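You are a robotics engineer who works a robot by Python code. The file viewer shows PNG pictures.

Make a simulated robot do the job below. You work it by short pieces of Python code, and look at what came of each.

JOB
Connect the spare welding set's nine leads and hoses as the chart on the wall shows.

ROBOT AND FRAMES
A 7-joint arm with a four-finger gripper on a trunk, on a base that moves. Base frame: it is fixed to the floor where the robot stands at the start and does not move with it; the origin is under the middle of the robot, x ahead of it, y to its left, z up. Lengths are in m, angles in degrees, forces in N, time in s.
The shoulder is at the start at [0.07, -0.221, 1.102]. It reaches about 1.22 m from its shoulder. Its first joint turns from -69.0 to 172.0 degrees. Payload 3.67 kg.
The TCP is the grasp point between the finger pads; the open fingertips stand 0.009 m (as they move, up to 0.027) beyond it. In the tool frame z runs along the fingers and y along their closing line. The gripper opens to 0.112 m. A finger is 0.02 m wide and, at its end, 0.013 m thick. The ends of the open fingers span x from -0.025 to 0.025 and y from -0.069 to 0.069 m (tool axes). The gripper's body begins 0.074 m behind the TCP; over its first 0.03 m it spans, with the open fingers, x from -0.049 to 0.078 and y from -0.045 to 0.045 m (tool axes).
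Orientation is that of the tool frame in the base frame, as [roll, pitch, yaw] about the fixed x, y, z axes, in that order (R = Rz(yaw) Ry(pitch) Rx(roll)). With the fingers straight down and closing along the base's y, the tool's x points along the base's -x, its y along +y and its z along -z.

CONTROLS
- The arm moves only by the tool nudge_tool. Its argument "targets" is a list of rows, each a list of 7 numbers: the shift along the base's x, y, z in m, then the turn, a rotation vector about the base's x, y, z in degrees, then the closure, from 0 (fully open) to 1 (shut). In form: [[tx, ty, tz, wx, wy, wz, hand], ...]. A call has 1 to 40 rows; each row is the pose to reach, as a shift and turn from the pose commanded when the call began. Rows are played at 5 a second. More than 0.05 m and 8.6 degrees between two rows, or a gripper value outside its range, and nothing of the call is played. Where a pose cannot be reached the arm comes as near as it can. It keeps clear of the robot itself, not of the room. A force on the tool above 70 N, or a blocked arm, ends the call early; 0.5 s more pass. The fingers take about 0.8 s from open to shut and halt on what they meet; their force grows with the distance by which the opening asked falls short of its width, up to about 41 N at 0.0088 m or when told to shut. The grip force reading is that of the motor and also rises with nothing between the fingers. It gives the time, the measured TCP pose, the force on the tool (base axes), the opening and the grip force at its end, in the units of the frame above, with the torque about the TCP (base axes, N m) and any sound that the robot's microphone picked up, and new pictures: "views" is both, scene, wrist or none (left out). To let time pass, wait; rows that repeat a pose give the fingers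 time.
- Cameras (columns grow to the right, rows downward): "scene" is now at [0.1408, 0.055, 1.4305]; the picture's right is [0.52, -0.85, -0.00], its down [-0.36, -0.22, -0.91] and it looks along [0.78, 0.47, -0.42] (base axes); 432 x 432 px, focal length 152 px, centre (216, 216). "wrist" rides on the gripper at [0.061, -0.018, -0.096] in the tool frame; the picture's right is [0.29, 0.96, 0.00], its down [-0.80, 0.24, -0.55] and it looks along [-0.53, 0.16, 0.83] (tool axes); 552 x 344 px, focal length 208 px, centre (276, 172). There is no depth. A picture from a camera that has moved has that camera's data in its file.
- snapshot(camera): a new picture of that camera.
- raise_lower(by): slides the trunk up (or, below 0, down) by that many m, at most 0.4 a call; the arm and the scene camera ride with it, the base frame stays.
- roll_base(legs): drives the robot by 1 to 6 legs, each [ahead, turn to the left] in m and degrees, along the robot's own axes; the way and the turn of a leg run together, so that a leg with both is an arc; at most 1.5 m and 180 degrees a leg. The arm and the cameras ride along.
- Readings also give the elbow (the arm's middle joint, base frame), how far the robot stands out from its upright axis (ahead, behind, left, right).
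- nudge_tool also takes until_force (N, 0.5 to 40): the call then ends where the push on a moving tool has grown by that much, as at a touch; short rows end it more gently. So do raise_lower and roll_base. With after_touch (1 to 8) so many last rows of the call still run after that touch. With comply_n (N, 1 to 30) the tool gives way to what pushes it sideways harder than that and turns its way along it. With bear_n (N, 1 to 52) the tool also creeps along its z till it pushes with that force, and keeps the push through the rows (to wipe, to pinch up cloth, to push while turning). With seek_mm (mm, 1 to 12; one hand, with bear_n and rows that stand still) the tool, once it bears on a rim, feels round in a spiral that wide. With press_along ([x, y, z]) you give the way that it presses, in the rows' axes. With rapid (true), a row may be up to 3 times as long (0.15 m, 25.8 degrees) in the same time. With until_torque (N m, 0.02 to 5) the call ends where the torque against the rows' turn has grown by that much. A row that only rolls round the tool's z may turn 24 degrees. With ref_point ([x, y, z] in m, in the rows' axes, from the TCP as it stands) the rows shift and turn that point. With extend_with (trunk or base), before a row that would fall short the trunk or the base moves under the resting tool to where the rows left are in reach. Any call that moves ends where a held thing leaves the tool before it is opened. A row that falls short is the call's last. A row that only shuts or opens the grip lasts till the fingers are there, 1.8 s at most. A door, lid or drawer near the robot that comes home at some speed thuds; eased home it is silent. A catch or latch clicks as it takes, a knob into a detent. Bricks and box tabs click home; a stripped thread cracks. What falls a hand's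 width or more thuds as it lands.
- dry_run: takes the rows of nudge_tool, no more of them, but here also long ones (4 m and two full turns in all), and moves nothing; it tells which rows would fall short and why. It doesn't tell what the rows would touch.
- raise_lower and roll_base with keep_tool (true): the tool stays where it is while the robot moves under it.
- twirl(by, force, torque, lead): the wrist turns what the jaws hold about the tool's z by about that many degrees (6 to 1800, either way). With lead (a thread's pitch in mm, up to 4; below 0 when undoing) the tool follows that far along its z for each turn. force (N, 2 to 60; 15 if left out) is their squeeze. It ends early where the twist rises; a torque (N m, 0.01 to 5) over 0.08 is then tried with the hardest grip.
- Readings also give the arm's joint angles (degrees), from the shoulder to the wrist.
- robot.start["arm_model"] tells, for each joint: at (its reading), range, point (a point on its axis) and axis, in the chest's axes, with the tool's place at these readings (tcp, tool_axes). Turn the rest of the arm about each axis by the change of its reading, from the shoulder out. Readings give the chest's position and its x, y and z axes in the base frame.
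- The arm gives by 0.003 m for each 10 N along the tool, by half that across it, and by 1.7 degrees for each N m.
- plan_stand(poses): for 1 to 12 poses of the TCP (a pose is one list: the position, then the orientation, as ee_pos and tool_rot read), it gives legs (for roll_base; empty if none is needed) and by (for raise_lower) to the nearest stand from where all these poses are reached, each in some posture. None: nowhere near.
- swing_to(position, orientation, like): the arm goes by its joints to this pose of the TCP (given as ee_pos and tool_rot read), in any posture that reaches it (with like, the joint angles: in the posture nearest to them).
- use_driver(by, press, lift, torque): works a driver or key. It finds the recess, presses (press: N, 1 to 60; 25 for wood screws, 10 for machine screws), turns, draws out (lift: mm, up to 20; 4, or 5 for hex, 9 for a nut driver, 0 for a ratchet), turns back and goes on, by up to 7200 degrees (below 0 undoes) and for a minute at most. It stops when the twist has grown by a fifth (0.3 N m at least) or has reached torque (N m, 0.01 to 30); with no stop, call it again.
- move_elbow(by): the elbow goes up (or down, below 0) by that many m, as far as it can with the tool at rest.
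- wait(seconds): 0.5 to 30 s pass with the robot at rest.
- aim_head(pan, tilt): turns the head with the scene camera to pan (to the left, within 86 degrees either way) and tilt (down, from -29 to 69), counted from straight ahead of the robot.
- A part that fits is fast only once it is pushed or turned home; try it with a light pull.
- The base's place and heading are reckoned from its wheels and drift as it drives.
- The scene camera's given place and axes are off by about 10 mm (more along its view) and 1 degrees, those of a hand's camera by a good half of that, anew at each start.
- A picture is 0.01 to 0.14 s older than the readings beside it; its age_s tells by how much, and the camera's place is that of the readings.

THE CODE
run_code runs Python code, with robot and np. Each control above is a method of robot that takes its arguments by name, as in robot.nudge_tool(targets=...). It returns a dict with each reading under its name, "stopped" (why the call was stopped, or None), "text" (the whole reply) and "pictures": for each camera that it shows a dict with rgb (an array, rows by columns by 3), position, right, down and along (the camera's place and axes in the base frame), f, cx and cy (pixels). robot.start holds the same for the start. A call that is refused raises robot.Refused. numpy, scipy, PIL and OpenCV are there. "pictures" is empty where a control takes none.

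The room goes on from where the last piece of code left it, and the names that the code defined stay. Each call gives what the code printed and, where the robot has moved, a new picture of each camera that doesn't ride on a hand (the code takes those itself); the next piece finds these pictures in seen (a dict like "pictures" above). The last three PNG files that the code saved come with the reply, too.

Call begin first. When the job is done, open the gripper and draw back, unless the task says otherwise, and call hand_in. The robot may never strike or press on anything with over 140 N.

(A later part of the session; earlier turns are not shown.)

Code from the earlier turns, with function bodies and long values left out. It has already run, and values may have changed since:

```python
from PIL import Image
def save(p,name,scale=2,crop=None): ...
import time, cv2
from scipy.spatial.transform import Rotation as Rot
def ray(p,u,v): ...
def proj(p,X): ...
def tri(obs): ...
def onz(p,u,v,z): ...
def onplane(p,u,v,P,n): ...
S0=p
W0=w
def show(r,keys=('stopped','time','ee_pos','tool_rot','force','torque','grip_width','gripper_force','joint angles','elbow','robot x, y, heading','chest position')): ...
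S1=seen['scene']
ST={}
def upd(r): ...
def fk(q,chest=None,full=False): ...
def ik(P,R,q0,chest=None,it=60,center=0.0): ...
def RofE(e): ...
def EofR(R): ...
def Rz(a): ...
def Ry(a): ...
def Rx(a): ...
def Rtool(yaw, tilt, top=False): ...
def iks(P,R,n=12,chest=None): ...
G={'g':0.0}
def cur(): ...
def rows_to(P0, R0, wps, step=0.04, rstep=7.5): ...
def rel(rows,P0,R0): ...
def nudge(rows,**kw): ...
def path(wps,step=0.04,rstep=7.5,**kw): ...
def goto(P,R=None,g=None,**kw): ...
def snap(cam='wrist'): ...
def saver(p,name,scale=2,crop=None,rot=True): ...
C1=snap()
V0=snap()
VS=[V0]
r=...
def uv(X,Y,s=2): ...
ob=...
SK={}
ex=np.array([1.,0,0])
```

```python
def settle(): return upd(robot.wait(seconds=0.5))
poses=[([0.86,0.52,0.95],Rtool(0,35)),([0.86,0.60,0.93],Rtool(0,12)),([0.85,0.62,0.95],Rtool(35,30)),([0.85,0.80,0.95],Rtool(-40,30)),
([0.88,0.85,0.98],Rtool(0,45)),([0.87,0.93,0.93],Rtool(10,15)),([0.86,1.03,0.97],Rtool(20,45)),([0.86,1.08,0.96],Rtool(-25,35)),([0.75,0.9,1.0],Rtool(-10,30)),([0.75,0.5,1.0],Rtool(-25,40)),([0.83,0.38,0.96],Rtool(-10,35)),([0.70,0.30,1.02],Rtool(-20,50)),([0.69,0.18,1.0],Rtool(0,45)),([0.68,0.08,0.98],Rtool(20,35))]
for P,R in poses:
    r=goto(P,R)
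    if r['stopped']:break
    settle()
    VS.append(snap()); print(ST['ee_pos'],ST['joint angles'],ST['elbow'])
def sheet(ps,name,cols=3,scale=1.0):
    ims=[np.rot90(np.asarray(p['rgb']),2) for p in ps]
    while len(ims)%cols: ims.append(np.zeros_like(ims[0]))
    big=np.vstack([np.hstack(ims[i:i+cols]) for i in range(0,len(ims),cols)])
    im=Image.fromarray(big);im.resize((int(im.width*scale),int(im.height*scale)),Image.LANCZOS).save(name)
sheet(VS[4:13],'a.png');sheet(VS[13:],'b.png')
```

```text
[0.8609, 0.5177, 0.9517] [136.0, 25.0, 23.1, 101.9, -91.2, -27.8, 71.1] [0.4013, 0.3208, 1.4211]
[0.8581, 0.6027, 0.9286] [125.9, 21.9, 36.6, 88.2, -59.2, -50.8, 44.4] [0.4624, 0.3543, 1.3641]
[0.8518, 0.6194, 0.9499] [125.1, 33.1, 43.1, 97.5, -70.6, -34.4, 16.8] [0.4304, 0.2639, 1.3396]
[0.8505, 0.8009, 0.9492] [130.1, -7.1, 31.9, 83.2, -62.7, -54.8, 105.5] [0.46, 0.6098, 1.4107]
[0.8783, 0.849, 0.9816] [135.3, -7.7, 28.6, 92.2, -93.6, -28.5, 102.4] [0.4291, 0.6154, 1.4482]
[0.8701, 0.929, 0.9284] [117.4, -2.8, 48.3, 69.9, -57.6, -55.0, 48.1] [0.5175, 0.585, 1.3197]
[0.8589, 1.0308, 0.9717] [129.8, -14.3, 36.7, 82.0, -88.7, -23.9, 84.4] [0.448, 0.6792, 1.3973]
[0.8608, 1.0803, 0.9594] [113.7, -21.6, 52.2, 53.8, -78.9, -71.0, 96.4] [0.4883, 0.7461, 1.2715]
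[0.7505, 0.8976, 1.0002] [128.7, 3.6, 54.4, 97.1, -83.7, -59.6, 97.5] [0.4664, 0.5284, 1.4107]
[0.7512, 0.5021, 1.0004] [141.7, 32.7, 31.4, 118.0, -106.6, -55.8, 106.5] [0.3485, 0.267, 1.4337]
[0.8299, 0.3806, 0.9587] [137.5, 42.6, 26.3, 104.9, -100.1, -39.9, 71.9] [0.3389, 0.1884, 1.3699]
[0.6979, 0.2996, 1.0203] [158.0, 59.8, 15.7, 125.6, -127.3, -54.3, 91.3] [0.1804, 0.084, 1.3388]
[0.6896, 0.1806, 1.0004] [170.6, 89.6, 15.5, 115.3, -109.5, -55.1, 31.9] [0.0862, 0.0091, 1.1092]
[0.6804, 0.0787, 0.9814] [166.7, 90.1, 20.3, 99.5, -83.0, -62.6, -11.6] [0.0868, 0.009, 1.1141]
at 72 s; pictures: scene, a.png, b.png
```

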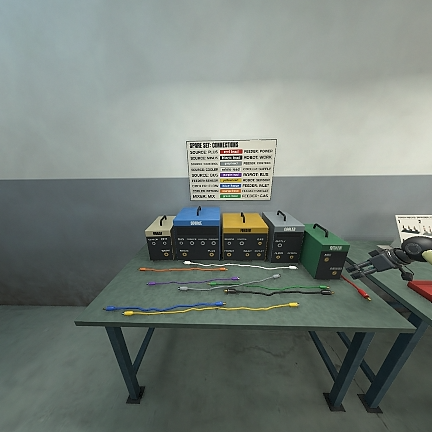

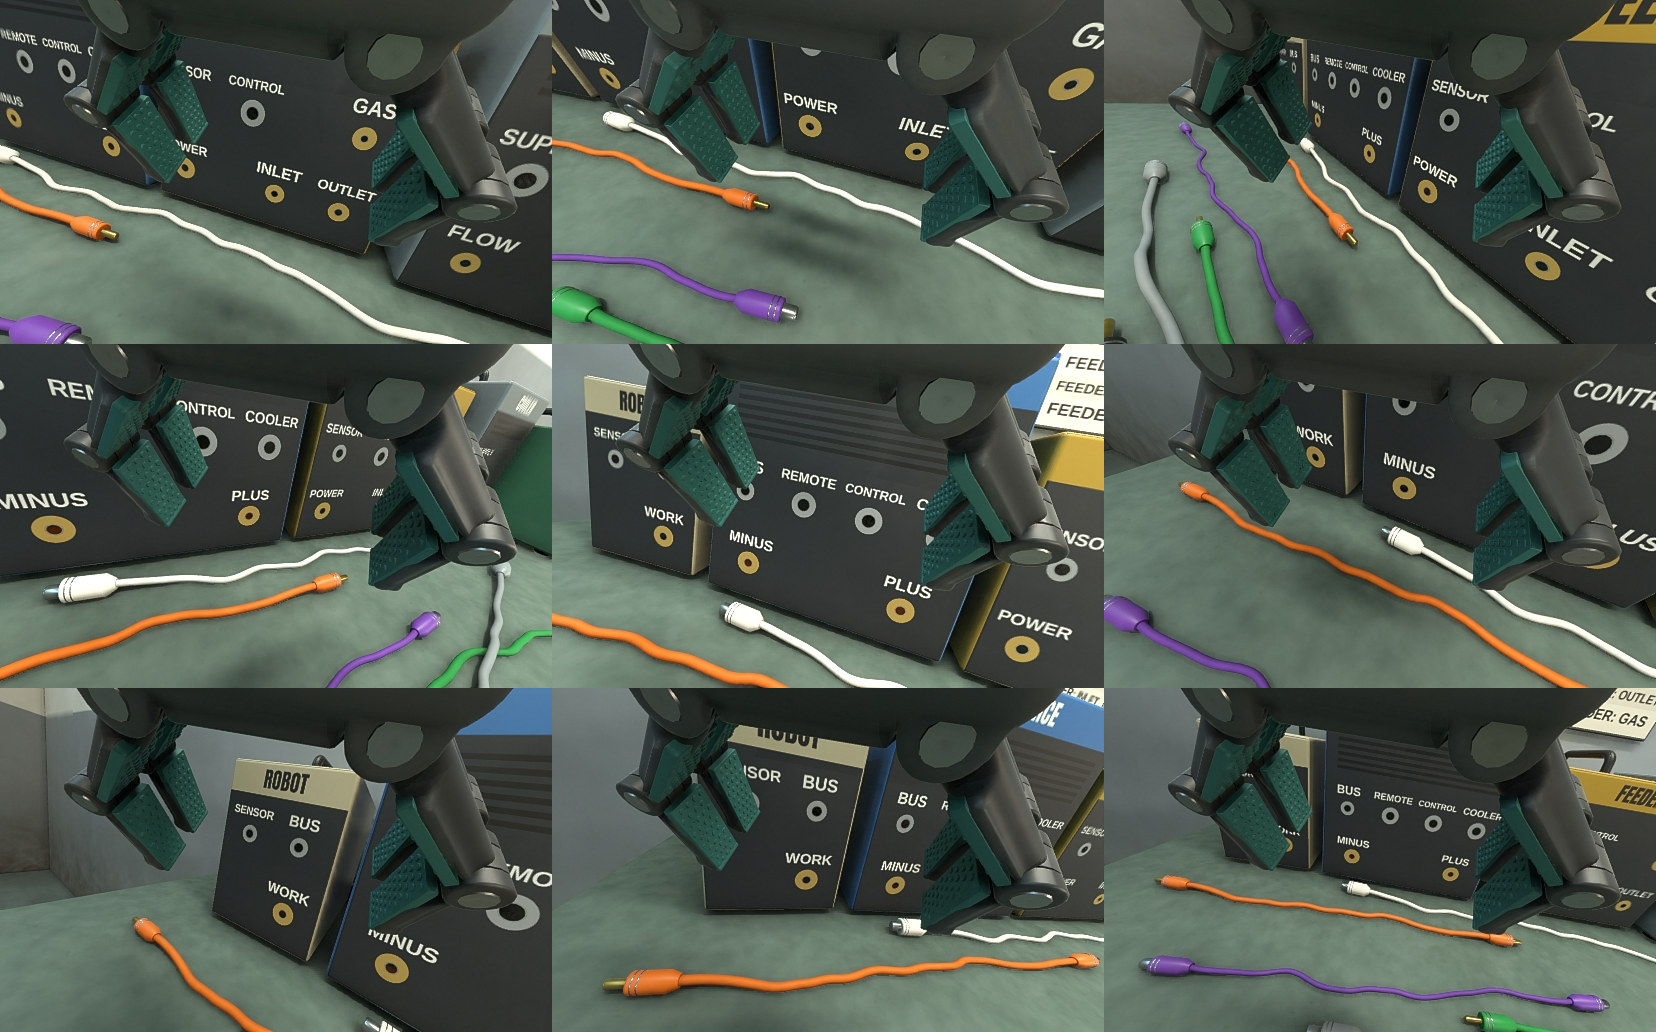

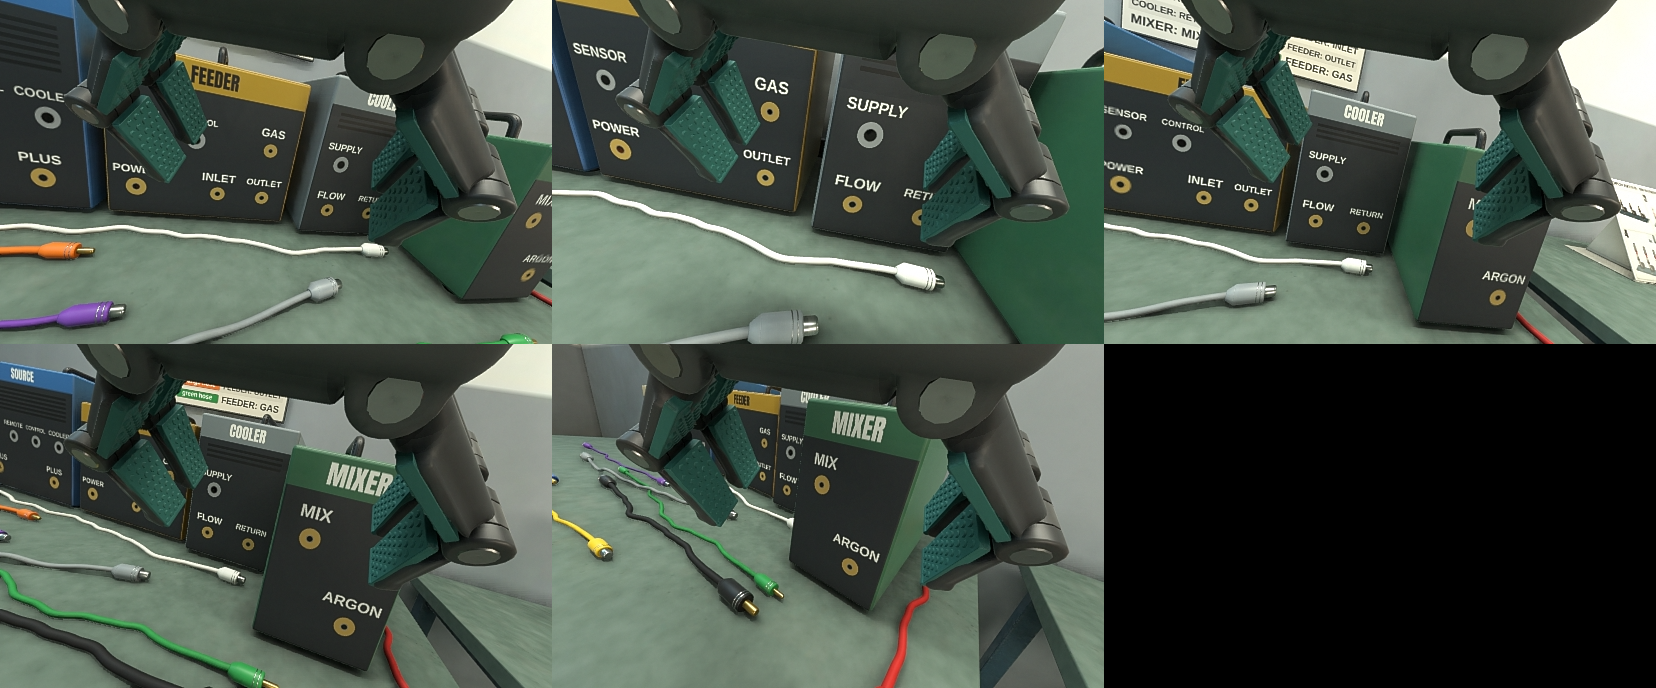

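```python
print(ST['text'])
from scipy.optimize import least_squares
from scipy.ndimage import map_coordinates, gaussian_filter
SK['M_MIX']=tri([(VS[16],*uv(309,538-344,1)),(VS[17],*uv(822-552,484-344,1))])[0]
SK['M_ARGON']=tri([(VS[16],*uv(344,627-344,1)),(VS[17],*uv(850-552,567-344,1)),(VS[15],*uv(1497-1104,297,1))])[0]
print(SK['M_MIX'],SK['M_ARGON'])
SK['R_SENSOR']=onplane(VS[1],*uv(150,275),SK['R_BUS'],ex)
def projN(p,X):
    d=X-p['position'];z=d@p['along']
    return p['cx']+p['f']*(d@p['right'])/z,p['cy']+p['f']*(d@p['down'])/z,z
def rectify(p,C,e1,e2,half1,half2,res):
    a=np.arange(-half1,half1+res/2,res);b=np.arange(-half2,half2+res/2,res)
    X=C+a[None,:,None]*e1+b[:,None,None]*e2
    u,v,z=projN(p,X)
    u[z<=0.005]=-100
    return cv2.remap(np.asarray(p['rgb']).astype(np.float32),(u-0.5).astype(np.float32),(v-0.5).astype(np.float32),cv2.INTER_CUBIC,borderValue=0)
def ringfit(p,C,half=0.028,res=0.0005):
    u,v,z=projN(p,C)
    if z<0.03 or not(10<u<542 and 10<v<334): return None
    e1=np.array([0,-1.,0]);e2=np.array([0,0,-1.])
    im=rectify(p,C,e1,e2,half,half,res)
    g=0.8*im[...,0]+0.2*im[...,1]
    n=g.shape[0];a=(np.arange(n)-(n-1)/2)*res
    A,B=np.meshgrid(a,a)
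    rr=np.hypot(A,B);m=rr<0.019
    k=((rr>0.006)&(rr<0.013)).astype(np.float32)
    c=int((n-1)/2);h=int(0.018/res)
    sc=cv2.matchTemplate(g.astype(np.float32),k[c-h:c+h+1,c-h:c+h+1],cv2.TM_CCOEFF_NORMED)
    iy,ix=np.unravel_index(sc.argmax(),sc.shape)
    x0=np.array([a[ix+h],a[iy+h]])
    m=np.hypot(A-x0[0],B-x0[1])<0.019
    sg=lambda t:1/(1+np.exp(-np.clip(t,-30,30)))
    s=max(0.0003,0.3*z/p['f'])
    def f(x,ret=False):
        r=np.hypot(A[m]-x[0]/1e3,B[m]-x[1]/1e3)
        M=np.c_[sg((x[2]/1e3-r)/s),sg((x[3]/1e3-r)/s),np.ones(m.sum())]
        co=np.linalg.lstsq(M,g[m],rcond=None)[0]
        if ret:return co
        return M@co-g[m]
    o=least_squares(f,np.r_[x0*1e3,13,5])
    q=1-np.var(o.fun)/np.var(g[m])
    X=C+e1*o.x[0]/1e3+e2*o.x[1]/1e3
    co=f(o.x,True)
    return dict(uv=proj(p,X),X=X,ro=o.x[2],ri=o.x[3],q=q,z=z,co=co)
OBS=[]
for i,v in enumerate(VS):
    for k,C in SK.items():
        o=ringfit(v,C)
        if o and o['q']>0.9 and 10<o['ro']<18 and 2<o['ri']<9 and o['co'][0]>30: OBS.append((i,k,o))
print(len(OBS))
for k in SK: print(k,[(i,round(o['ro'],1),round(o['ri'],1),round(o['q'],2)) for i,kk,o in OBS if kk==k])
```

```text
0.7936 0.1585 0.9662] [0.7925 0.0985 0.8802]
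133
R_SENSOR [(1, np.float64(11.5), np.float64(5.8), np.float64(0.96)), (8, np.float64(11.4), np.float64(5.6), np.float64(0.95)), (10, np.float64(11.2), np.float64(5.5), np.float64(0.97))]
R_BUS [(0, np.float64(11.5), np.float64(5.8), np.float64(0.96)), (1, np.float64(11.2), np.float64(5.4), np.float64(0.97)), (2, np.float64(10.9), np.float64(5.3), np.float64(0.98)), (10, np.float64(10.9), np.float64(5.3), np.float64(0.98)), (11, np.float64(10.6), np.float64(5.0), np.float64(0.98))]
R_WORK [(0, np.float64(14.7), np.float64(5.1), np.float64(0.95)), (1, np.float64(14.3), np.float64(4.9), np.float64(0.98)), (2, np.float64(14.0), np.float64(4.8), np.float64(0.98)), (8, np.float64(14.3), np.float64(4.8), np.float64(0.97)), (9, np.float64(13.9), np.float64(4.7), np.float64(0.97)), (10, np.float64(14.0), np.float64(4.8), np.float64(0.98)), (11, np.float64(13.5), np.float64(4.6), np.float64(0.99))]
S_BUS [(0, np.float64(10.9), np.float64(5.5), np.float64(0.96)), (2, np.float64(10.9), np.float64(5.3), np.float64(0.97)), (6, np.float64(11.2), np.float64(5.1), np.float64(0.95)), (11, np.float64(10.8), np.float64(5.3), np.float64(0.97)), (12, np.float64(10.8), np.float64(5.3), np.float64(0.98))]
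S_REMOTE [(1, np.float64(13.5), np.float64(6.5), np.float64(0.97)), (2, np.float64(13.5), np.float64(6.3), np.float64(0.97)), (3, np.float64(13.5), np.float64(6.6), np.float64(0.97)), (4, np.float64(13.5), np.float64(6.6), np.float64(0.96)), (6, np.float64(13.6), np.float64(6.6), np.float64(0.96)), (8, np.float64(13.4), np.float64(6.4), np.float64(0.98)), (12, np.float64(13.4), np.float64(6.5), np.float64(0.98)), (16, np.float64(13.6), np.float64(6.6), np.float64(0.97))]
S_CONTROL [(1, np.float64(13.4), np.float64(6.3), np.float64(0.97)), (3, np.float64(13.5), np.float64(6.6), np.float64(0.97)), (4, np.float64(13.3), np.float64(6.5), np.float64(0.98)), (6, np.float64(13.4), np.float64(6.5), np.float64(0.96)), (8, np.float64(13.3), np.float64(6.3), np.float64(0.98)), (12, np.float64(13.4), np.float64(6.5), np.float64(0.98)), (16, np.float64(13.4), np.float64(6.6), np.float64(0.98))]
S_COOLER [(0, np.float64(13.6), np.float64(6.6), np.float64(0.98)), (1, np.float64(13.5), np.float64(6.4), np.float64(0.98)), (2, np.float64(13.5), np.float64(6.6), np.float64(0.99)), (3, np.float64(13.6), np.float64(6.6), np.float64(0.98)), (6, np.float64(13.6), np.float64(6.6), np.float64(0.97)), (7, np.float64(13.4), np.float64(6.5), np.float64(0.98)), (12, np.float64(13.5), np.float64(6.5), np.float64(0.98)), (13, np.float64(13.5), np.float64(6.6), np.float64(0.98)), (16, np.float64(13.4), np.float64(6.6), np.float64(0.97))]
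S_MINUS [(0, np.float64(14.1), np.float64(5.0), np.float64(0.99)), (1, np.float64(13.9), np.float64(4.7), np.float64(0.99)), (2, np.float64(13.9), np.float64(4.8), np.float64(0.98)), (4, np.float64(13.8), np.float64(4.9), np.float64(0.98)), (5, np.float64(13.6), np.float64(4.7), np.float64(0.95)), (6, np.float64(14.0), np.float64(5.0), np.float64(0.96)), (7, np.float64(13.7), np.float64(4.9), np.float64(0.99)), (8, np.float64(13.9), np.float64(4.8), np.float64(0.98)), (9, np.float64(13.8), np.float64(4.7), np.float64(0.99)), (10, np.float64(13.9), np.float64(4.9), np.float64(0.99)), (11, np.float64(13.7), np.float64(4.7), np.float64(0.99)), (12, np.float64(13.9), np.float64(4.7), np.float64(0.99))]
S_PLUS [(0, np.float64(14.1), np.float64(4.7), np.float64(0.99)), (1, np.float64(14.1), np.float64(4.8), np.float64(0.98)), (2, np.float64(13.9), np.float64(4.9), np.float64(0.99)), (3, np.float64(14.2), np.float64(4.9), np.float64(0.99)), (4, np.float64(14.0), np.float64(4.9), np.float64(0.98)), (6, np.float64(14.3), np.float64(4.8), np.float64(0.98)), (7, np.float64(13.9), np.float64(4.8), np.float64(0.98)), (8, np.float64(14.0), np.float64(4.9), np.float64(0.99)), (12, np.float64(14.1), np.float64(4.8), np.float64(0.99)), (13, np.float64(14.0), np.float64(4.9), np.float64(0.99)), (16, np.float64(14.1), np.float64(4.9), np.float64(0.98))]
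F_CONTROL [(0, np.float64(13.7), np.float64(6.6), np.float64(0.97)), (1, np.float64(13.6), np.float64(6.6), np.float64(0.99)), (3, np.float64(13.7), np.float64(6.6), np.float64(0.98)), (4, np.float64(13.7), np.float64(6.5), np.float64(0.97)), (7, np.float64(13.5), np.float64(6.6), np.float64(0.97)), (15, np.float64(13.7), np.float64(6.6), np.float64(0.98))]
F_POWER [(0, np.float64(14.1), np.float64(4.8), np.float64(0.99)), (1, np.float64(13.9), np.float64(4.8), np.float64(0.99)), (3, np.float64(14.1), np.float64(4.8), np.float64(0.99)), (5, np.float64(13.9), np.float64(4.7), np.float64(0.98)), (6, np.float64(14.3), np.float64(4.9), np.float64(0.98)), (7, np.float64(13.9), np.float64(4.7), np.float64(0.99)), (8, np.float64(13.9), np.float64(4.9), np.float64(0.99)), (13, np.float64(13.9), np.float64(4.7), np.float64(0.99)), (14, np.float64(14.0), np.float64(4.9), np.float64(0.99)), (15, np.float64(14.0), np.float64(4.9), np.float64(0.99)), (16, np.float64(14.1), np.float64(4.7), np.float64(0.99))]
F_INLET [(0, np.float64(11.6), np.float64(4.0), np.float64(0.99)), (3, np.float64(11.7), np.float64(3.9), np.float64(0.99)), (4, np.float64(11.7), np.float64(4.0), np.float64(0.99)), (5, np.float64(11.6), np.float64(4.0), np.float64(0.98)), (6, np.float64(11.9), np.float64(4.2), np.float64(0.99)), (13, np.float64(11.6), np.float64(3.8), np.float64(0.99)), (15, np.float64(11.7), np.float64(4.1), np.float64(0.99))]
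F_OUTLET [(0, np.float64(11.6), np.float64(4.0), np.float64(0.99)), (3, np.float64(11.7), np.float64(4.0), np.float64(0.99)), (4, np.float64(11.7), np.float64(4.0), np.float64(0.98)), (12, np.float64(11.5), np.float64(4.0), np.float64(0.97)), (13, np.float64(11.6), np.float64(3.8), np.float64(0.99)), (14, np.float64(11.6), np.float64(3.9), np.float64(0.99)), (15, np.float64(11.7), np.float64(4.1), np.float64(0.99)), (17, np.float64(11.7), np.float64(4.1), np.float64(0.98))]
C_FLOW [(0, np.float64(11.7), np.float64(4.2), np.float64(0.96)), (3, np.float64(11.7), np.float64(4.1), np.float64(0.99)), (4, np.float64(11.7), np.float64(4.1), np.float64(0.99)), (13, np.float64(11.7), np.float64(4.0), np.float64(0.98)), (14, np.float64(11.7), np.float64(4.0), np.float64(0.99)), (15, np.float64(11.7), np.float64(4.0), np.float64(0.98)), (16, np.float64(11.9), np.float64(4.2), np.float64(0.98)), (17, np.float64(11.9), np.float64(4.1), np.float64(0.98))]
F_SENSOR [(0, np.float64(11.1), np.float64(5.4), np.float64(0.98)), (6, np.float64(11.2), np.float64(5.4), np.float64(0.98)), (7, np.float64(10.9), np.float64(5.4), np.float64(0.98)), (11, np.float64(10.7), np.float64(5.3), np.float64(0.97)), (14, np.float64(11.0), np.float64(5.4), np.float64(0.97)), (15, np.float64(11.1), np.float64(5.5), np.float64(0.97))]
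F_GAS [(3, np.float64(11.2), np.float64(3.0), np.float64(0.98)), (4, np.float64(11.2), np.float64(3.1), np.float64(0.99)), (5, np.float64(11.1), np.float64(3.2), np.float64(0.92)), (13, np.float64(11.1), np.float64(3.0), np.float64(0.99)), (14, np.float64(11.2), np.float64(3.1), np.float64(0.98)), (17, np.float64(11.1), np.float64(3.3), np.float64(0.99))]
C_RETURN [(15, np.float64(11.8), np.float64(4.1), np.float64(0.98)), (16, np.float64(11.8), np.float64(4.1), np.float64(0.98))]
C_SUPPLY [(13, np.float64(13.6), np.float64(6.7), np.float64(0.97)), (14, np.float64(13.8), np.float64(6.7), np.float64(0.97)), (15, np.float64(13.8), np.float64(6.7), np.float64(0.98)), (16, np.float64(13.9), np.float64(6.6), np.float64(0.97)), (17, np.float64(13.8), np.float64(6.7), np.float64(0.98))]
M_MIX [(13, np.float64(11.0), np.float64(3.2), np.float64(0.97)), (16, np.float64(11.2), np.float64(3.1), np.float64(0.99)), (17, np.float64(11.2), np.float64(3.1), np.float64(0.99))]
M_ARGON [(13, np.float64(10.9), np.float64(3.2), np.float64(0.95)), (15, np.float64(11.1), np.float64(3.2), np.float64(0.99)), (16, np.float64(11.1), np.float64(3.1), np.float64(0.99)), (17, np.float64(11.2), np.float64(3.1), np.float64(0.99))]
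at 72 s; pictures: none, as the robot has not moved
```

```python
print(ST['robot x, y, heading'],ST['chest position'],ST['chest axes'])
names=list(SK)
def corr(p,c):
    M=np.c_[p['right'],p['down'],p['along']]
    u,_,vt=np.linalg.svd(M);M=u@vt
    M2=M@Rot.from_rotvec(np.radians(c[3:6])).as_matrix()
    q=dict(p);q['position']=p['position']+M@(c[:3]/1e3);q['right'],q['down'],q['along']=M2.T
    q['f']=p['f']+(c[6] if len(c)>6 else 0)
    return q
nv=len(VS)
def res(x,sp=0.5,sr=0.1,freef=False):
    c=x[:7].copy()
    X=x[7:7+3*len(names)].reshape(-1,3)/1e3;D=x[7+3*len(names):].reshape(nv,6)
    cams=[corr(v,c+np.r_[D[i],0]) for i,v in enumerate(VS)]
    out=[(proj(cams[i],X[names.index(k)])-o['uv'])/0.2 for i,k,o in OBS]
    return np.r_[np.concatenate(out),(D[:,:3]/sp).ravel(),(D[:,3:]/sr).ravel(),c[:3]/6,c[3:6]/0.7,c[6]/(5 if freef else 0.01)]
x0=np.r_[np.zeros(7),np.concatenate([SK[k] for k in names])*1e3,np.zeros(6*nv)]
for ff in(True,False):
    o=least_squares(res,x0,kwargs=dict(freef=ff),loss='soft_l1',f_scale=2)
    print(o.x[:7],'rms px',np.sqrt(np.mean(o.fun[:2*len(OBS)]**2))*0.2,o.cost)
    print(np.sqrt(np.diag(np.linalg.inv(o.jac.T@o.jac)))[:7])
print(o.x[7+3*len(names):].reshape(nv,6).round(2))
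for k,X in zip(names,o.x[7:7+3*len(names)].reshape(-1,3)):print(k,X.round(1))
BA=o
```

```text
[-0.0275, 0.7506, 0.2] [-0.0235, 0.7331, 1.1105] [[1.0, 0.0033, -0.0002], [-0.0033, 0.9999, 0.0142], [0.0002, -0.0142, 0.9999]]
[-1.0807 -3.4175 -2.8239  0.6014 -0.4864 -0.3128  0.0919] rms px 0.03557309598004258 24.691874555468694
[0.5685 0.7119 0.8193 0.087  0.0514 0.0471 0.4421]
[-1.0558 -3.4368 -2.6964  0.6067 -0.489  -0.3118  0.    ] rms px 0.035498070735881175 24.713484163205273
[0.5553 0.7061 0.5426 0.0832 0.0499 0.0468 0.01  ]
[[-0.62 -0.29  0.56  0.   -0.06  0.05]
 [ 0.04 -0.33 -0.22  0.07  0.03 -0.01]
 [ 0.06 -0.1  -0.05  0.01  0.03 -0.06]
 [-0.58 -0.37 -0.54  0.03  0.01  0.08]
 [ 0.29  0.    0.25  0.04 -0.08 -0.03]
 [-0.14 -0.87 -0.    0.14 -0.07 -0.01]
 [-0.12  0.38  0.44 -0.05 -0.04  0.04]
 [-0.05 -0.06 -0.06  0.01  0.01  0.01]
 [ 0.49  0.22  0.1  -0.03  0.03  0.  ]
 [-0.4  -0.36 -0.02  0.06 -0.06  0.01]
 [ 0.08  0.34 -0.45 -0.04  0.   -0.  ]
 [-0.19  0.36  0.07 -0.06 -0.03  0.01]
 [ 0.65  0.31  0.26 -0.06  0.14 -0.03]
 [ 0.49  0.2  -0.63 -0.01  0.01  0.02]
 [-0.31  0.66 -0.35 -0.09 -0.02 -0.1 ]
 [ 0.22 -0.06  0.68 -0.05  0.01  0.02]
 [-0.25  0.24 -0.03  0.01 -0.   -0.01]
 [ 0.36 -0.38 -0.01  0.05  0.1  -0.02]]
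R_SENSOR [ 973.3 1136.9  960.6]
R_BUS [ 977.2 1067.6  960.6]
R_WORK [ 977.2 1067.6  875.6]
S_BUS [975.8 959.8 960.7]
S_REMOTE [974.3 889.8 960.7]
S_CONTROL [972.8 819.7 960.8]
S_COOLER [971.3 749.8 960.9]
S_MINUS [975.6 944.8 875.7]
S_PLUS [971.6 764.7 875.8]
F_CONTROL [967.4 569.9 961. ]
F_POWER [969.2 649.8 875.9]
F_INLET [966.4 529.7 876.1]
F_OUTLET [964.9 454.8 876. ]
C_FLOW [937.4 339.9 876.2]
F_SENSOR [969.2 649.8 960.9]
F_GAS [964.9 454.8 961. ]
C_RETURN [937.1 254.8 876.1]
C_SUPPLY [937.5 340.  961.2]
M_MIX [789.9 152.5 961.3]
M_ARGON [788.3  92.2 876.1]
at 72 s; pictures: none, as the robot has not moved
```

```python
CAL=BA.x[:7].copy()
for k,X in zip(names,BA.x[7:7+3*len(names)].reshape(-1,3)):SK[k]=X/1e3
def snap(cam='wrist'):
    p=dict(robot.snapshot(camera=cam)['pictures'][cam])
    p['P'],p['R']=cur();p['gw']=ST['grip_width']
    if cam=='wrist':
        q=corr(p,CAL);q['raw']=p;return q
    return p
poly=np.array([(185,0),(235,75),(210,200),(155,232),(165,280),(243,325),(268,327),(366,450),(427,465),(475,400),(456,364),(493,367),(527,312),(465,146),(448,146),(472,100),(832,157),(858,128),(865,183),(927,240),(972,245),(985,282),(983,323),(923,398),(922,473),(938,482),(915,513),(915,609),(990,623),(1122,550),(1200,561),(1283,545),(1300,510),(1263,378),(1227,328),(1210,238),(1157,122),(1244,64),(1290,0)])
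MASK=np.zeros((344,552),np.uint8);cv2.fillPoly(MASK,[np.round(np.c_[552-poly[:,0]/2.5,344-poly[:,1]/2.5]).astype(np.int32)],1)
MASK=cv2.dilate(MASK,np.ones((3,3),np.uint8))
r=path([([0.66,0.15,1.08],Rtool(0,30)),([0.68,0.35,1.1],Rtool(0,10))]);settle();show(r);print(ST['chest axes'])
r=upd(robot.move_elbow(by=0.3));show(r);print(ST['chest axes'])
```

```text
{'stopped': None, 'time': 74.7, 'ee_pos': [0.6802, 0.3514, 1.0984], 'tool_rot': [179.7, 9.7, -179.9], 'force': [-0.4, 0.2, 0.2], 'torque': [0.01, 0.0, -0.03], 'grip_width': 0.112, 'gripper_force': 0.0, 'joint angles': [144.3, 59.7, 44.5, 106.9, -71.1, -79.4, 36.9], 'elbow': [0.2367, 0.0939, 1.3257], 'robot x, y, heading': [-0.0274, 0.7506, 0.2], 'chest position': [-0.0234, 0.7482, 1.1091]}
[[1.0, 0.0033, -0.0002], [-0.0033, 1.0, 0.0007], [0.0002, -0.0007, 1.0]]
{'stopped': None, 'time': 78.5, 'ee_pos': [0.6806, 0.3509, 1.0999], 'tool_rot': [179.6, 9.8, -180.0], 'force': [-0.6, -0.7, 0.3], 'torque': [0.01, 0.02, 0.04], 'grip_width': 0.112, 'gripper_force': 0.1, 'joint angles': [161.0, 9.4, -12.8, 106.9, -2.3, -43.1, -13.9], 'elbow': [0.2479, 0.4344, 1.5812], 'robot x, y, heading': [-0.0275, 0.7506, 0.2], 'chest position': [-0.0238, 0.7482, 1.1089]}
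[[1.0, 0.0033, -0.0001], [-0.0033, 1.0, 0.0009], [0.0001, -0.0009, 1.0]]
at 79 s; pictures: scene
```

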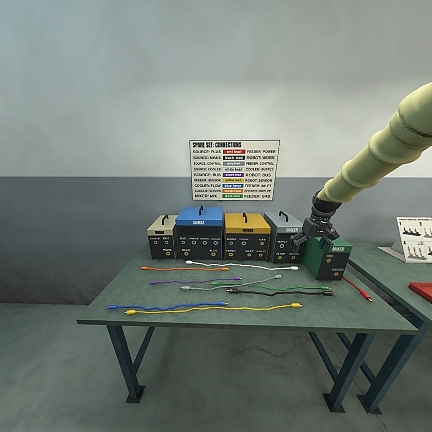

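```python
ZT=0.826
def mosaic(ps,name,xr=(0.52,1.05),yr=(-0.1,1.35),res=0.001,z=None,mode='best',grid=True):
    z=ZT+0.006 if z is None else z
    xs=np.arange(xr[1],xr[0],-res);ys=np.arange(yr[1],yr[0],-res)
    X=np.stack(np.broadcast_arrays(xs[:,None],ys[None,:],z),-1)
    out=np.zeros(X.shape,np.float32);bw=np.zeros(X.shape[:2])
    for p in ps:
        u,v,d=projN(p,X);u=(u-0.5).astype(np.float32);v=(v-0.5).astype(np.float32)
        im=cv2.remap(np.asarray(p['rgb']).astype(np.float32),u,v,cv2.INTER_CUBIC)
        mk=MASK if p['rgb'].shape[1]==552 and p.get('gw',0)>0.1 else np.zeros(p['rgb'].shape[:2],np.uint8)
        ok=(cv2.remap(1-mk,u,v,cv2.INTER_NEAREST,borderValue=0)>0)&(d>0.01)
        w=ok/np.linalg.norm(X-p['position'],axis=-1)
        m=w>bw;out[m]=im[m];bw[m]=w[m]
    out=np.clip(out,0,255).astype(np.uint8).copy()
    if grid:
        st=0.1 if res>=0.0007 else 0.02
        for x in np.arange(np.ceil(xr[0]/st)*st,xr[1],st):
            i=int(round((xr[1]-x)/res));out[min(i,out.shape[0]-1),::4]=255;cv2.putText(out,'%.2f'%x,(2,i-2),0,0.4,(255,255,0),1)
        for y in np.arange(np.ceil(yr[0]/st)*st,yr[1],st):
            j=int(round((yr[1]-y)/res));out[::4,min(j,out.shape[1]-1)]=255;cv2.putText(out,'%.2f'%y,(j+2,12),0,0.4,(255,255,0),1)
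    Image.fromarray(out).save(name);return out
def survey(ys,x=0.68,z=1.1,tilt=-15):
    ps=[]
    for y in ys:
        r=goto([x,y,z],Rtool(0,tilt),0)
        if r['stopped']:break
        settle();ps.append(snap())
    return ps
TS=survey([0.25,0.45,0.65,0.85,1.05],x=0.74,z=1.12,tilt=-5)
show(ST)
mosaic(TS,'a.png');sheet(TS,'b.png')
```

```text
{'stopped': None, 'time': 89.6, 'ee_pos': [0.7381, 1.0479, 1.118], 'tool_rot': [179.8, -5.0, 179.8], 'force': [0.1, -0.2, 0.4], 'torque': [0.0, -0.05, -0.01], 'grip_width': 0.112, 'gripper_force': 0.0, 'joint angles': [132.2, -17.2, 43.6, 57.9, -18.2, -80.0, 47.0], 'elbow': [0.428, 0.7045, 1.4181], 'robot x, y, heading': [-0.0275, 0.7506, 0.2], 'chest position': [-0.0241, 0.7493, 1.1087]}
at 90 s; pictures: scene, a.png, b.png
```

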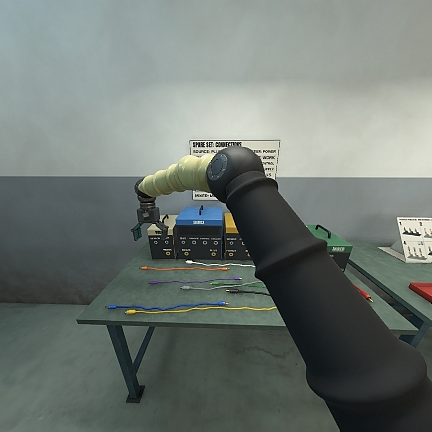

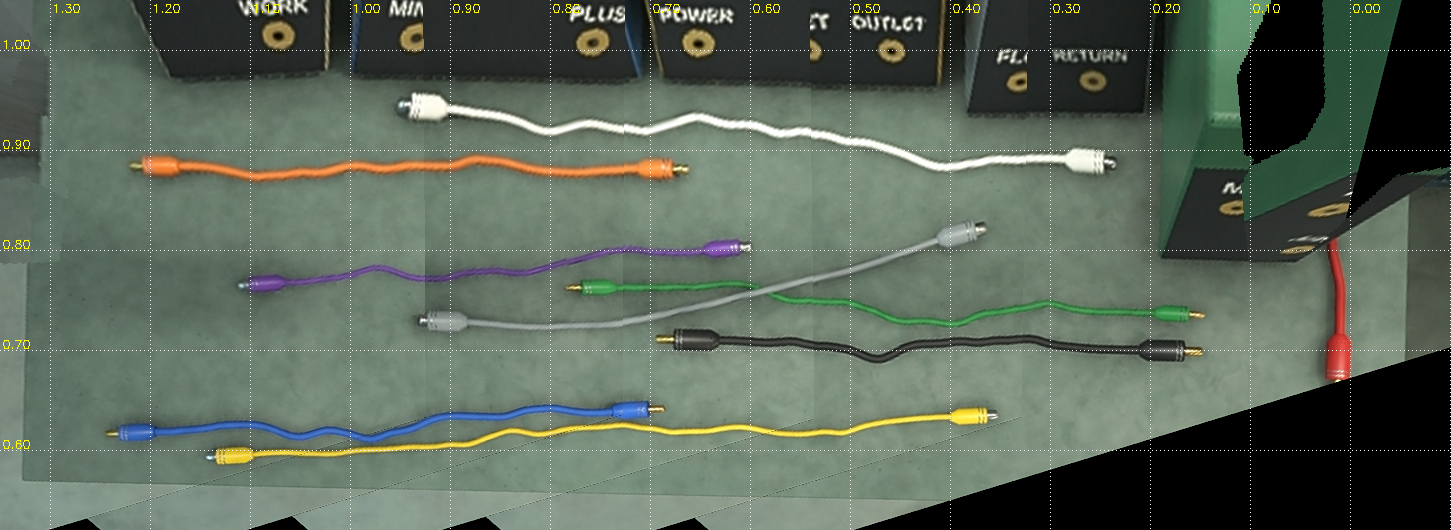

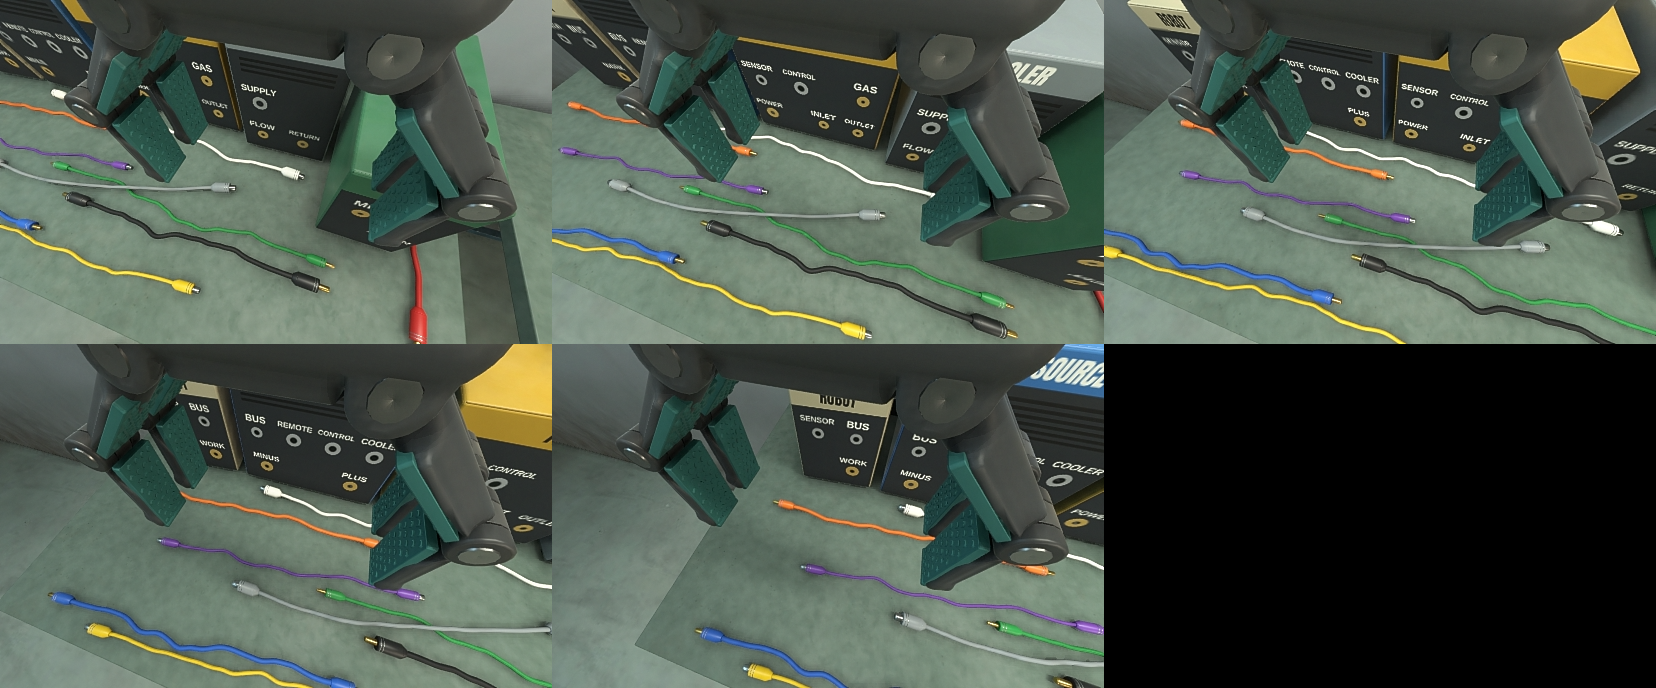

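```python
def grip(g,n=1):
    return nudge([[0,0,0,0,0,0,g]]*n)
r=path([([0.65,0.75,1.2],Rtool(0,0)),([0.45,0.72,1.25],Rtool(-90,0))]);show(r)
ps=[]
for g in(0.5,0.6,0.7,0.8,0.9,1.0,0.8):
    r=grip(g);settle();print(g,ST['grip_width'],ST['gripper_force']);ps.append(snap())
sheet(ps[:6],'a.png')
S=snap('scene');P,R=cur()
im=rectify(S,P-R[:,2]*0.1,R[:,0],R[:,2],0.15,0.18,0.0004).clip(0,255).astype(np.uint8).copy()
for t in np.arange(-0.14,0.15,0.02):
    j=int((t+0.15)/0.0004);im[::6,j]=(255,255,0);cv2.putText(im,'%d'%round(t*1e3),(j,12),0,0.4,(255,0,0))
for t in np.arange(-0.26,0.07,0.02):
    j=int((t+0.28)/0.0004);im[j,::6]=(255,255,0);cv2.putText(im,'%d'%round(t*1e3),(0,j),0,0.4,(255,0,0))
Image.fromarray(im).save('b.png')
```

```text
{'stopped': None, 'time': 94.3, 'ee_pos': [0.4521, 0.7198, 1.2516], 'tool_rot': [-179.8, -0.1, 89.7], 'force': [-0.2, 0.8, -0.3], 'torque': [-0.01, 0.0, 0.03], 'grip_width': 0.112, 'gripper_force': 0.0, 'joint angles': [169.9, 22.2, 45.2, 118.2, -23.7, -72.2, 143.0], 'elbow': [0.1602, 0.3561, 1.5887], 'robot x, y, heading': [-0.0275, 0.7506, 0.2], 'chest position': [-0.023, 0.7496, 1.1093]}
0.5 0.0559 0.1
0.6 0.0447 0.1
0.7 0.0341 0.1
0.8 0.0221 0.1
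0.9 0.0107 0.1
1.0 0.0 33.1
0.8 0.0221 0.1
at 103 s; pictures: scene, a.png, b.png
```

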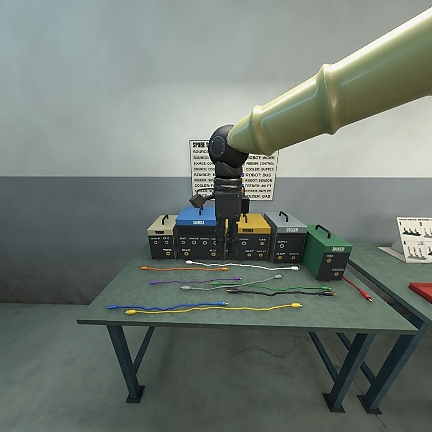

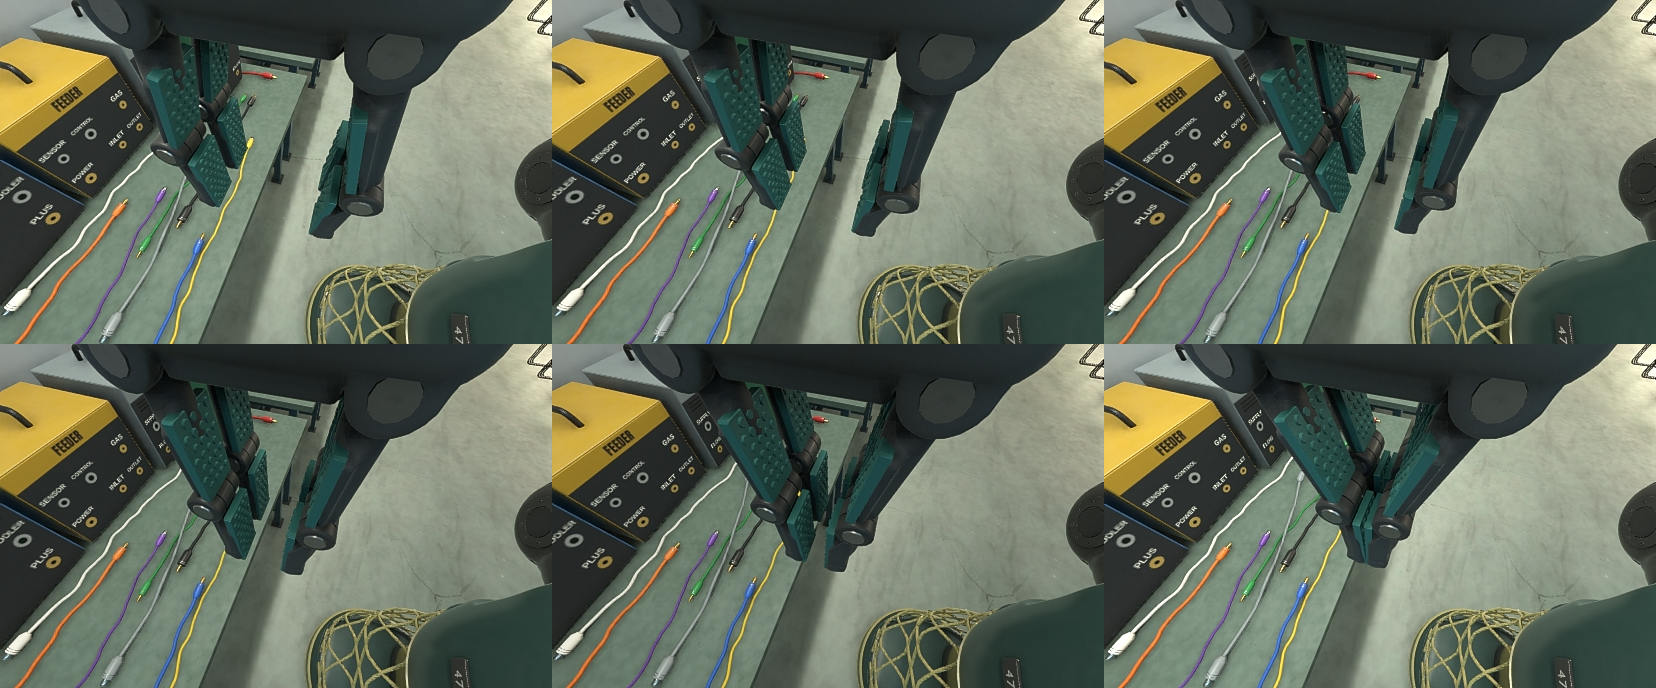

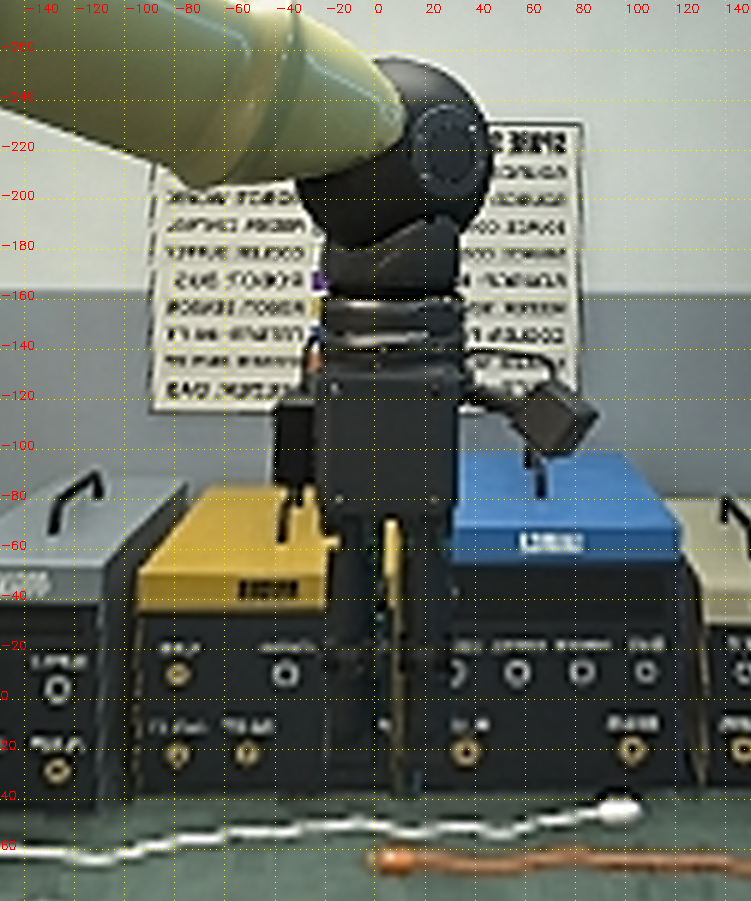

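```python
r=path([([0.7,0.56,1.1],Rtool(-90,0),0.8),([0.85,0.56,0.95],Rtool(-90,0),0.8),([0.85,0.56,0.872],Rtool(-90,0),0.8)]);settle();show(ST)
def touch(d,F=3,step=0.002,**kw):
    d=np.array(d,float);n=max(1,min(38,int(np.ceil(np.linalg.norm(d)/step))))
    return nudge([list(map(float,np.r_[d*k/n,0,0,0,G['g']])) for k in range(1,n+1)],until_force=F,**kw)
r=touch([0,0,-0.03],3,0.001);print(r['text'])
r=settle();show(r)
```

```text
{'stopped': None, 'time': 107.0, 'ee_pos': [0.8515, 0.5615, 0.8708], 'tool_rot': [179.9, 0.2, 90.4], 'force': [0.6, -0.2, 0.5], 'torque': [0.02, -0.01, -0.02], 'grip_width': 0.0221, 'gripper_force': 0.1, 'joint angles': [121.4, 20.1, 31.1, 81.8, -46.2, -55.8, 121.5], 'elbow': [0.4885, 0.3662, 1.3413], 'robot x, y, heading': [-0.0275, 0.7506, 0.2], 'chest position': [-0.0225, 0.7491, 1.1112]}
  !! stopped in row 27: the force on the tool changed by as much as was asked; the commanded pose now lies on the row's line, as far along as the tool got
time: 113.0
ee_pos: [0.8511, 0.56, 0.8468]
tool_rot: [179.9, 0.1, 90.4]
force: [-1.0, -0.6, 1.2]
torque: [0.04, 0.04, 0.0]
grip_width: 0.0221
gripper_force: 0.6
joint angles: [119.8, 19.9, 30.9, 81.6, -46.9, -54.4, 121.8]
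elbow: [0.4955, 0.37, 1.3265]
joints allow a turn about the tool's z of: [100.0, -300.0]
trunk travel left (down, up): [-0.558, 0.282]
robot x, y, heading: [-0.0275, 0.7506, 0.2]
stands out: [0.942, 0.28, 0.3, 0.475]
chest position: [-0.0231, 0.7481, 1.1093]
chest axes: [[1.0, 0.0034, -0.0002], [-0.0034, 1.0, 0.0003], [0.0002, -0.0003, 1.0]]
head pan, tilt: [0.0, 20.0]
stopped in row 27: the force on the tool changed by as much as was asked; the commanded pose now lies on the row's line, as far along as the tool got
{'stopped': None, 'time': 113.5, 'ee_pos': [0.851, 0.56, 0.8468], 'tool_rot': [179.9, 0.1, 90.4], 'force': [0.0, 0.3, 0.9], 'torque': [0.0, 0.03, 0.0], 'grip_width': 0.0221, 'gripper_force': 0.0, 'joint angles': [119.8, 19.9, 30.9, 81.6, -46.9, -54.4, 121.8], 'elbow': [0.4955, 0.37, 1.3265], 'robot x, y, heading': [-0.0275, 0.7506, 0.2], 'chest position': [-0.0231, 0.7481, 1.1093]}
at 113 s; pictures: scene
```

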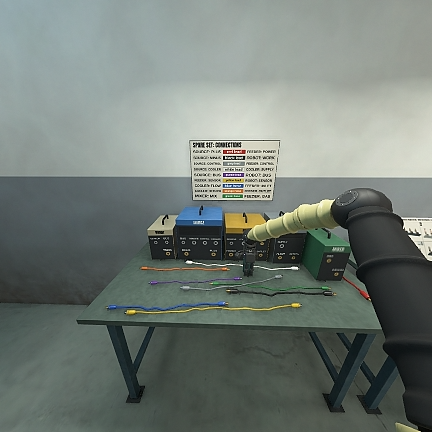

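```python
TZ={0.8:0.8468}
r=path([([0.85,0.56,0.88],Rtool(-90,0),0.8),([0.86,0.54,0.88],Rtool(0,0),0.8)])
for g,z0 in((0.0,0.842),(0.6,0.853),(0.87,0.853)):
    goto([0.86,0.54,0.862]);grip(g);goto([0.86,0.54,z0]);settle()
    r=touch([0,0,-0.018],3,0.0008);settle();print(g,ST['ee_pos'],ST['force'],ST['grip_width'],ST['tool_rot']);TZ[g]=ST['ee_pos'][2]
goto([0.86,0.54,0.9]);
# table height by plane sweep on the texture
def sweep(pa,pb,C,half,zs):
    out=[]
    for z in zs:
        ims=[rectify(p,np.r_[C,z],np.array([0,-1.,0]),np.array([-1.,0,0]),half,half,0.001).mean(-1) for p in(pa,pb)]
        ims=[gaussian_filter(i,2)-gaussian_filter(i,10) for i in ims]
        out.append(np.corrcoef(ims[0].ravel(),ims[1].ravel())[0,1])
    return np.array(out)
zs=np.arange(0.812,0.832,0.001)
for a,b,C in[(1,2,(0.665,0.8)),(0,1,(0.66,0.28)),(3,4,(0.69,1.06)),(2,3,(0.68,0.85))]:
    s=sweep(TS[a],TS[b],C,0.025,zs);print(zs[s.argmax()],s.max())
```

```text
!! stopped in row 21: the force on the tool changed by as much as was asked; the commanded pose now lies on the row's line, as far along as the tool got
0.0 [0.86, 0.5377, 0.8297] [0.3, 0.5, 2.7] 0.1117 [179.9, 0.3, 179.5]
  !! stopped in row 10: the force on the tool changed by as much as was asked; the commanded pose now lies on the row's line, as far along as the tool got
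0.6 [0.8594, 0.5416, 0.8475] [-0.3, 1.1, 1.5] 0.0444 [179.8, 0.3, 179.6]
  !! stopped in row 11: the force on the tool changed by as much as was asked; the commanded pose now lies on the row's line, as far along as the tool got
0.87 [0.8588, 0.5379, 0.8466] [-0.1, 0.9, 0.5] 0.0143 [179.7, 0.3, 179.6]
0.8260000000000001 0.9249257764678969
0.8310000000000001 0.22544234817540745
0.8230000000000001 0.8878743599912475
0.8180000000000001 0.8161389516233662
at 137 s; pictures: scene
```

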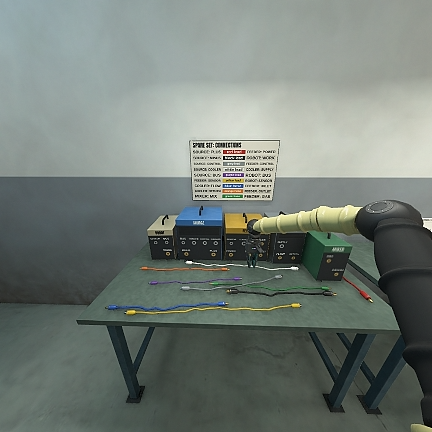

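```python
ZT=0.8205
def hd(a): return np.array([np.cos(np.radians(a)),np.sin(np.radians(a)),0.])
EZ=np.array([0,0,1.])
def zoom(p,C,half=0.05,res=0.0002,psi=0,st=0.01,draw=None):
    e1=hd(psi-90);e2=-hd(psi)
    im=rectify(p,np.array(C),e1,e2,half,half,res).clip(0,255).astype(np.uint8).copy()
    for t in np.arange(-half,half+1e-9,st):
        j=min(int(round((t+half)/res)),im.shape[0]-1)
        im[::8,j]=255;im[j,::8]=255
        cv2.putText(im,'%d'%round(-t*1e3),(j+1,12),0,0.35,(255,255,0));cv2.putText(im,'%d'%round(-t*1e3),(0,j-1),0,0.35,(255,255,0))
    return im
CU={}
for k,C in[('orange',(0.872,0.69)),('purple',(0.797,0.63)),('black',(0.708,0.655)),('green',(0.757,0.755)),('grey',(0.725,0.905))]:
    goto([C[0]+0.045,C[1],0.905],Rtool(0,-5),0.0);settle();p=snap();CU[k]=(p,C)
ims=[zoom(p,np.r_[C,ZT+0.01],0.04,0.00016) for p,C in CU.values()]
Image.fromarray(np.vstack([np.hstack(ims[:3]),np.hstack(ims[3:]+[ims[0]*0])])).save('a.png')
sheet([p for p,C in CU.values()],'b.png');show(ST)
```

```text
{'stopped': None, 'time': 145.7, 'ee_pos': [0.7688, 0.9068, 0.9052], 'tool_rot': [179.9, -4.7, 179.9], 'force': [0.9, -0.8, 0.7], 'torque': [-0.01, 0.0, 0.01], 'grip_width': 0.1114, 'gripper_force': 0.1, 'joint angles': [114.8, 1.8, 53.3, 76.4, -49.6, -67.7, 56.6], 'elbow': [0.5271, 0.5445, 1.3062], 'robot x, y, heading': [-0.0275, 0.7506, 0.2], 'chest position': [-0.0235, 0.7481, 1.1081]}
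at 146 s; pictures: scene, a.png, b.png
```

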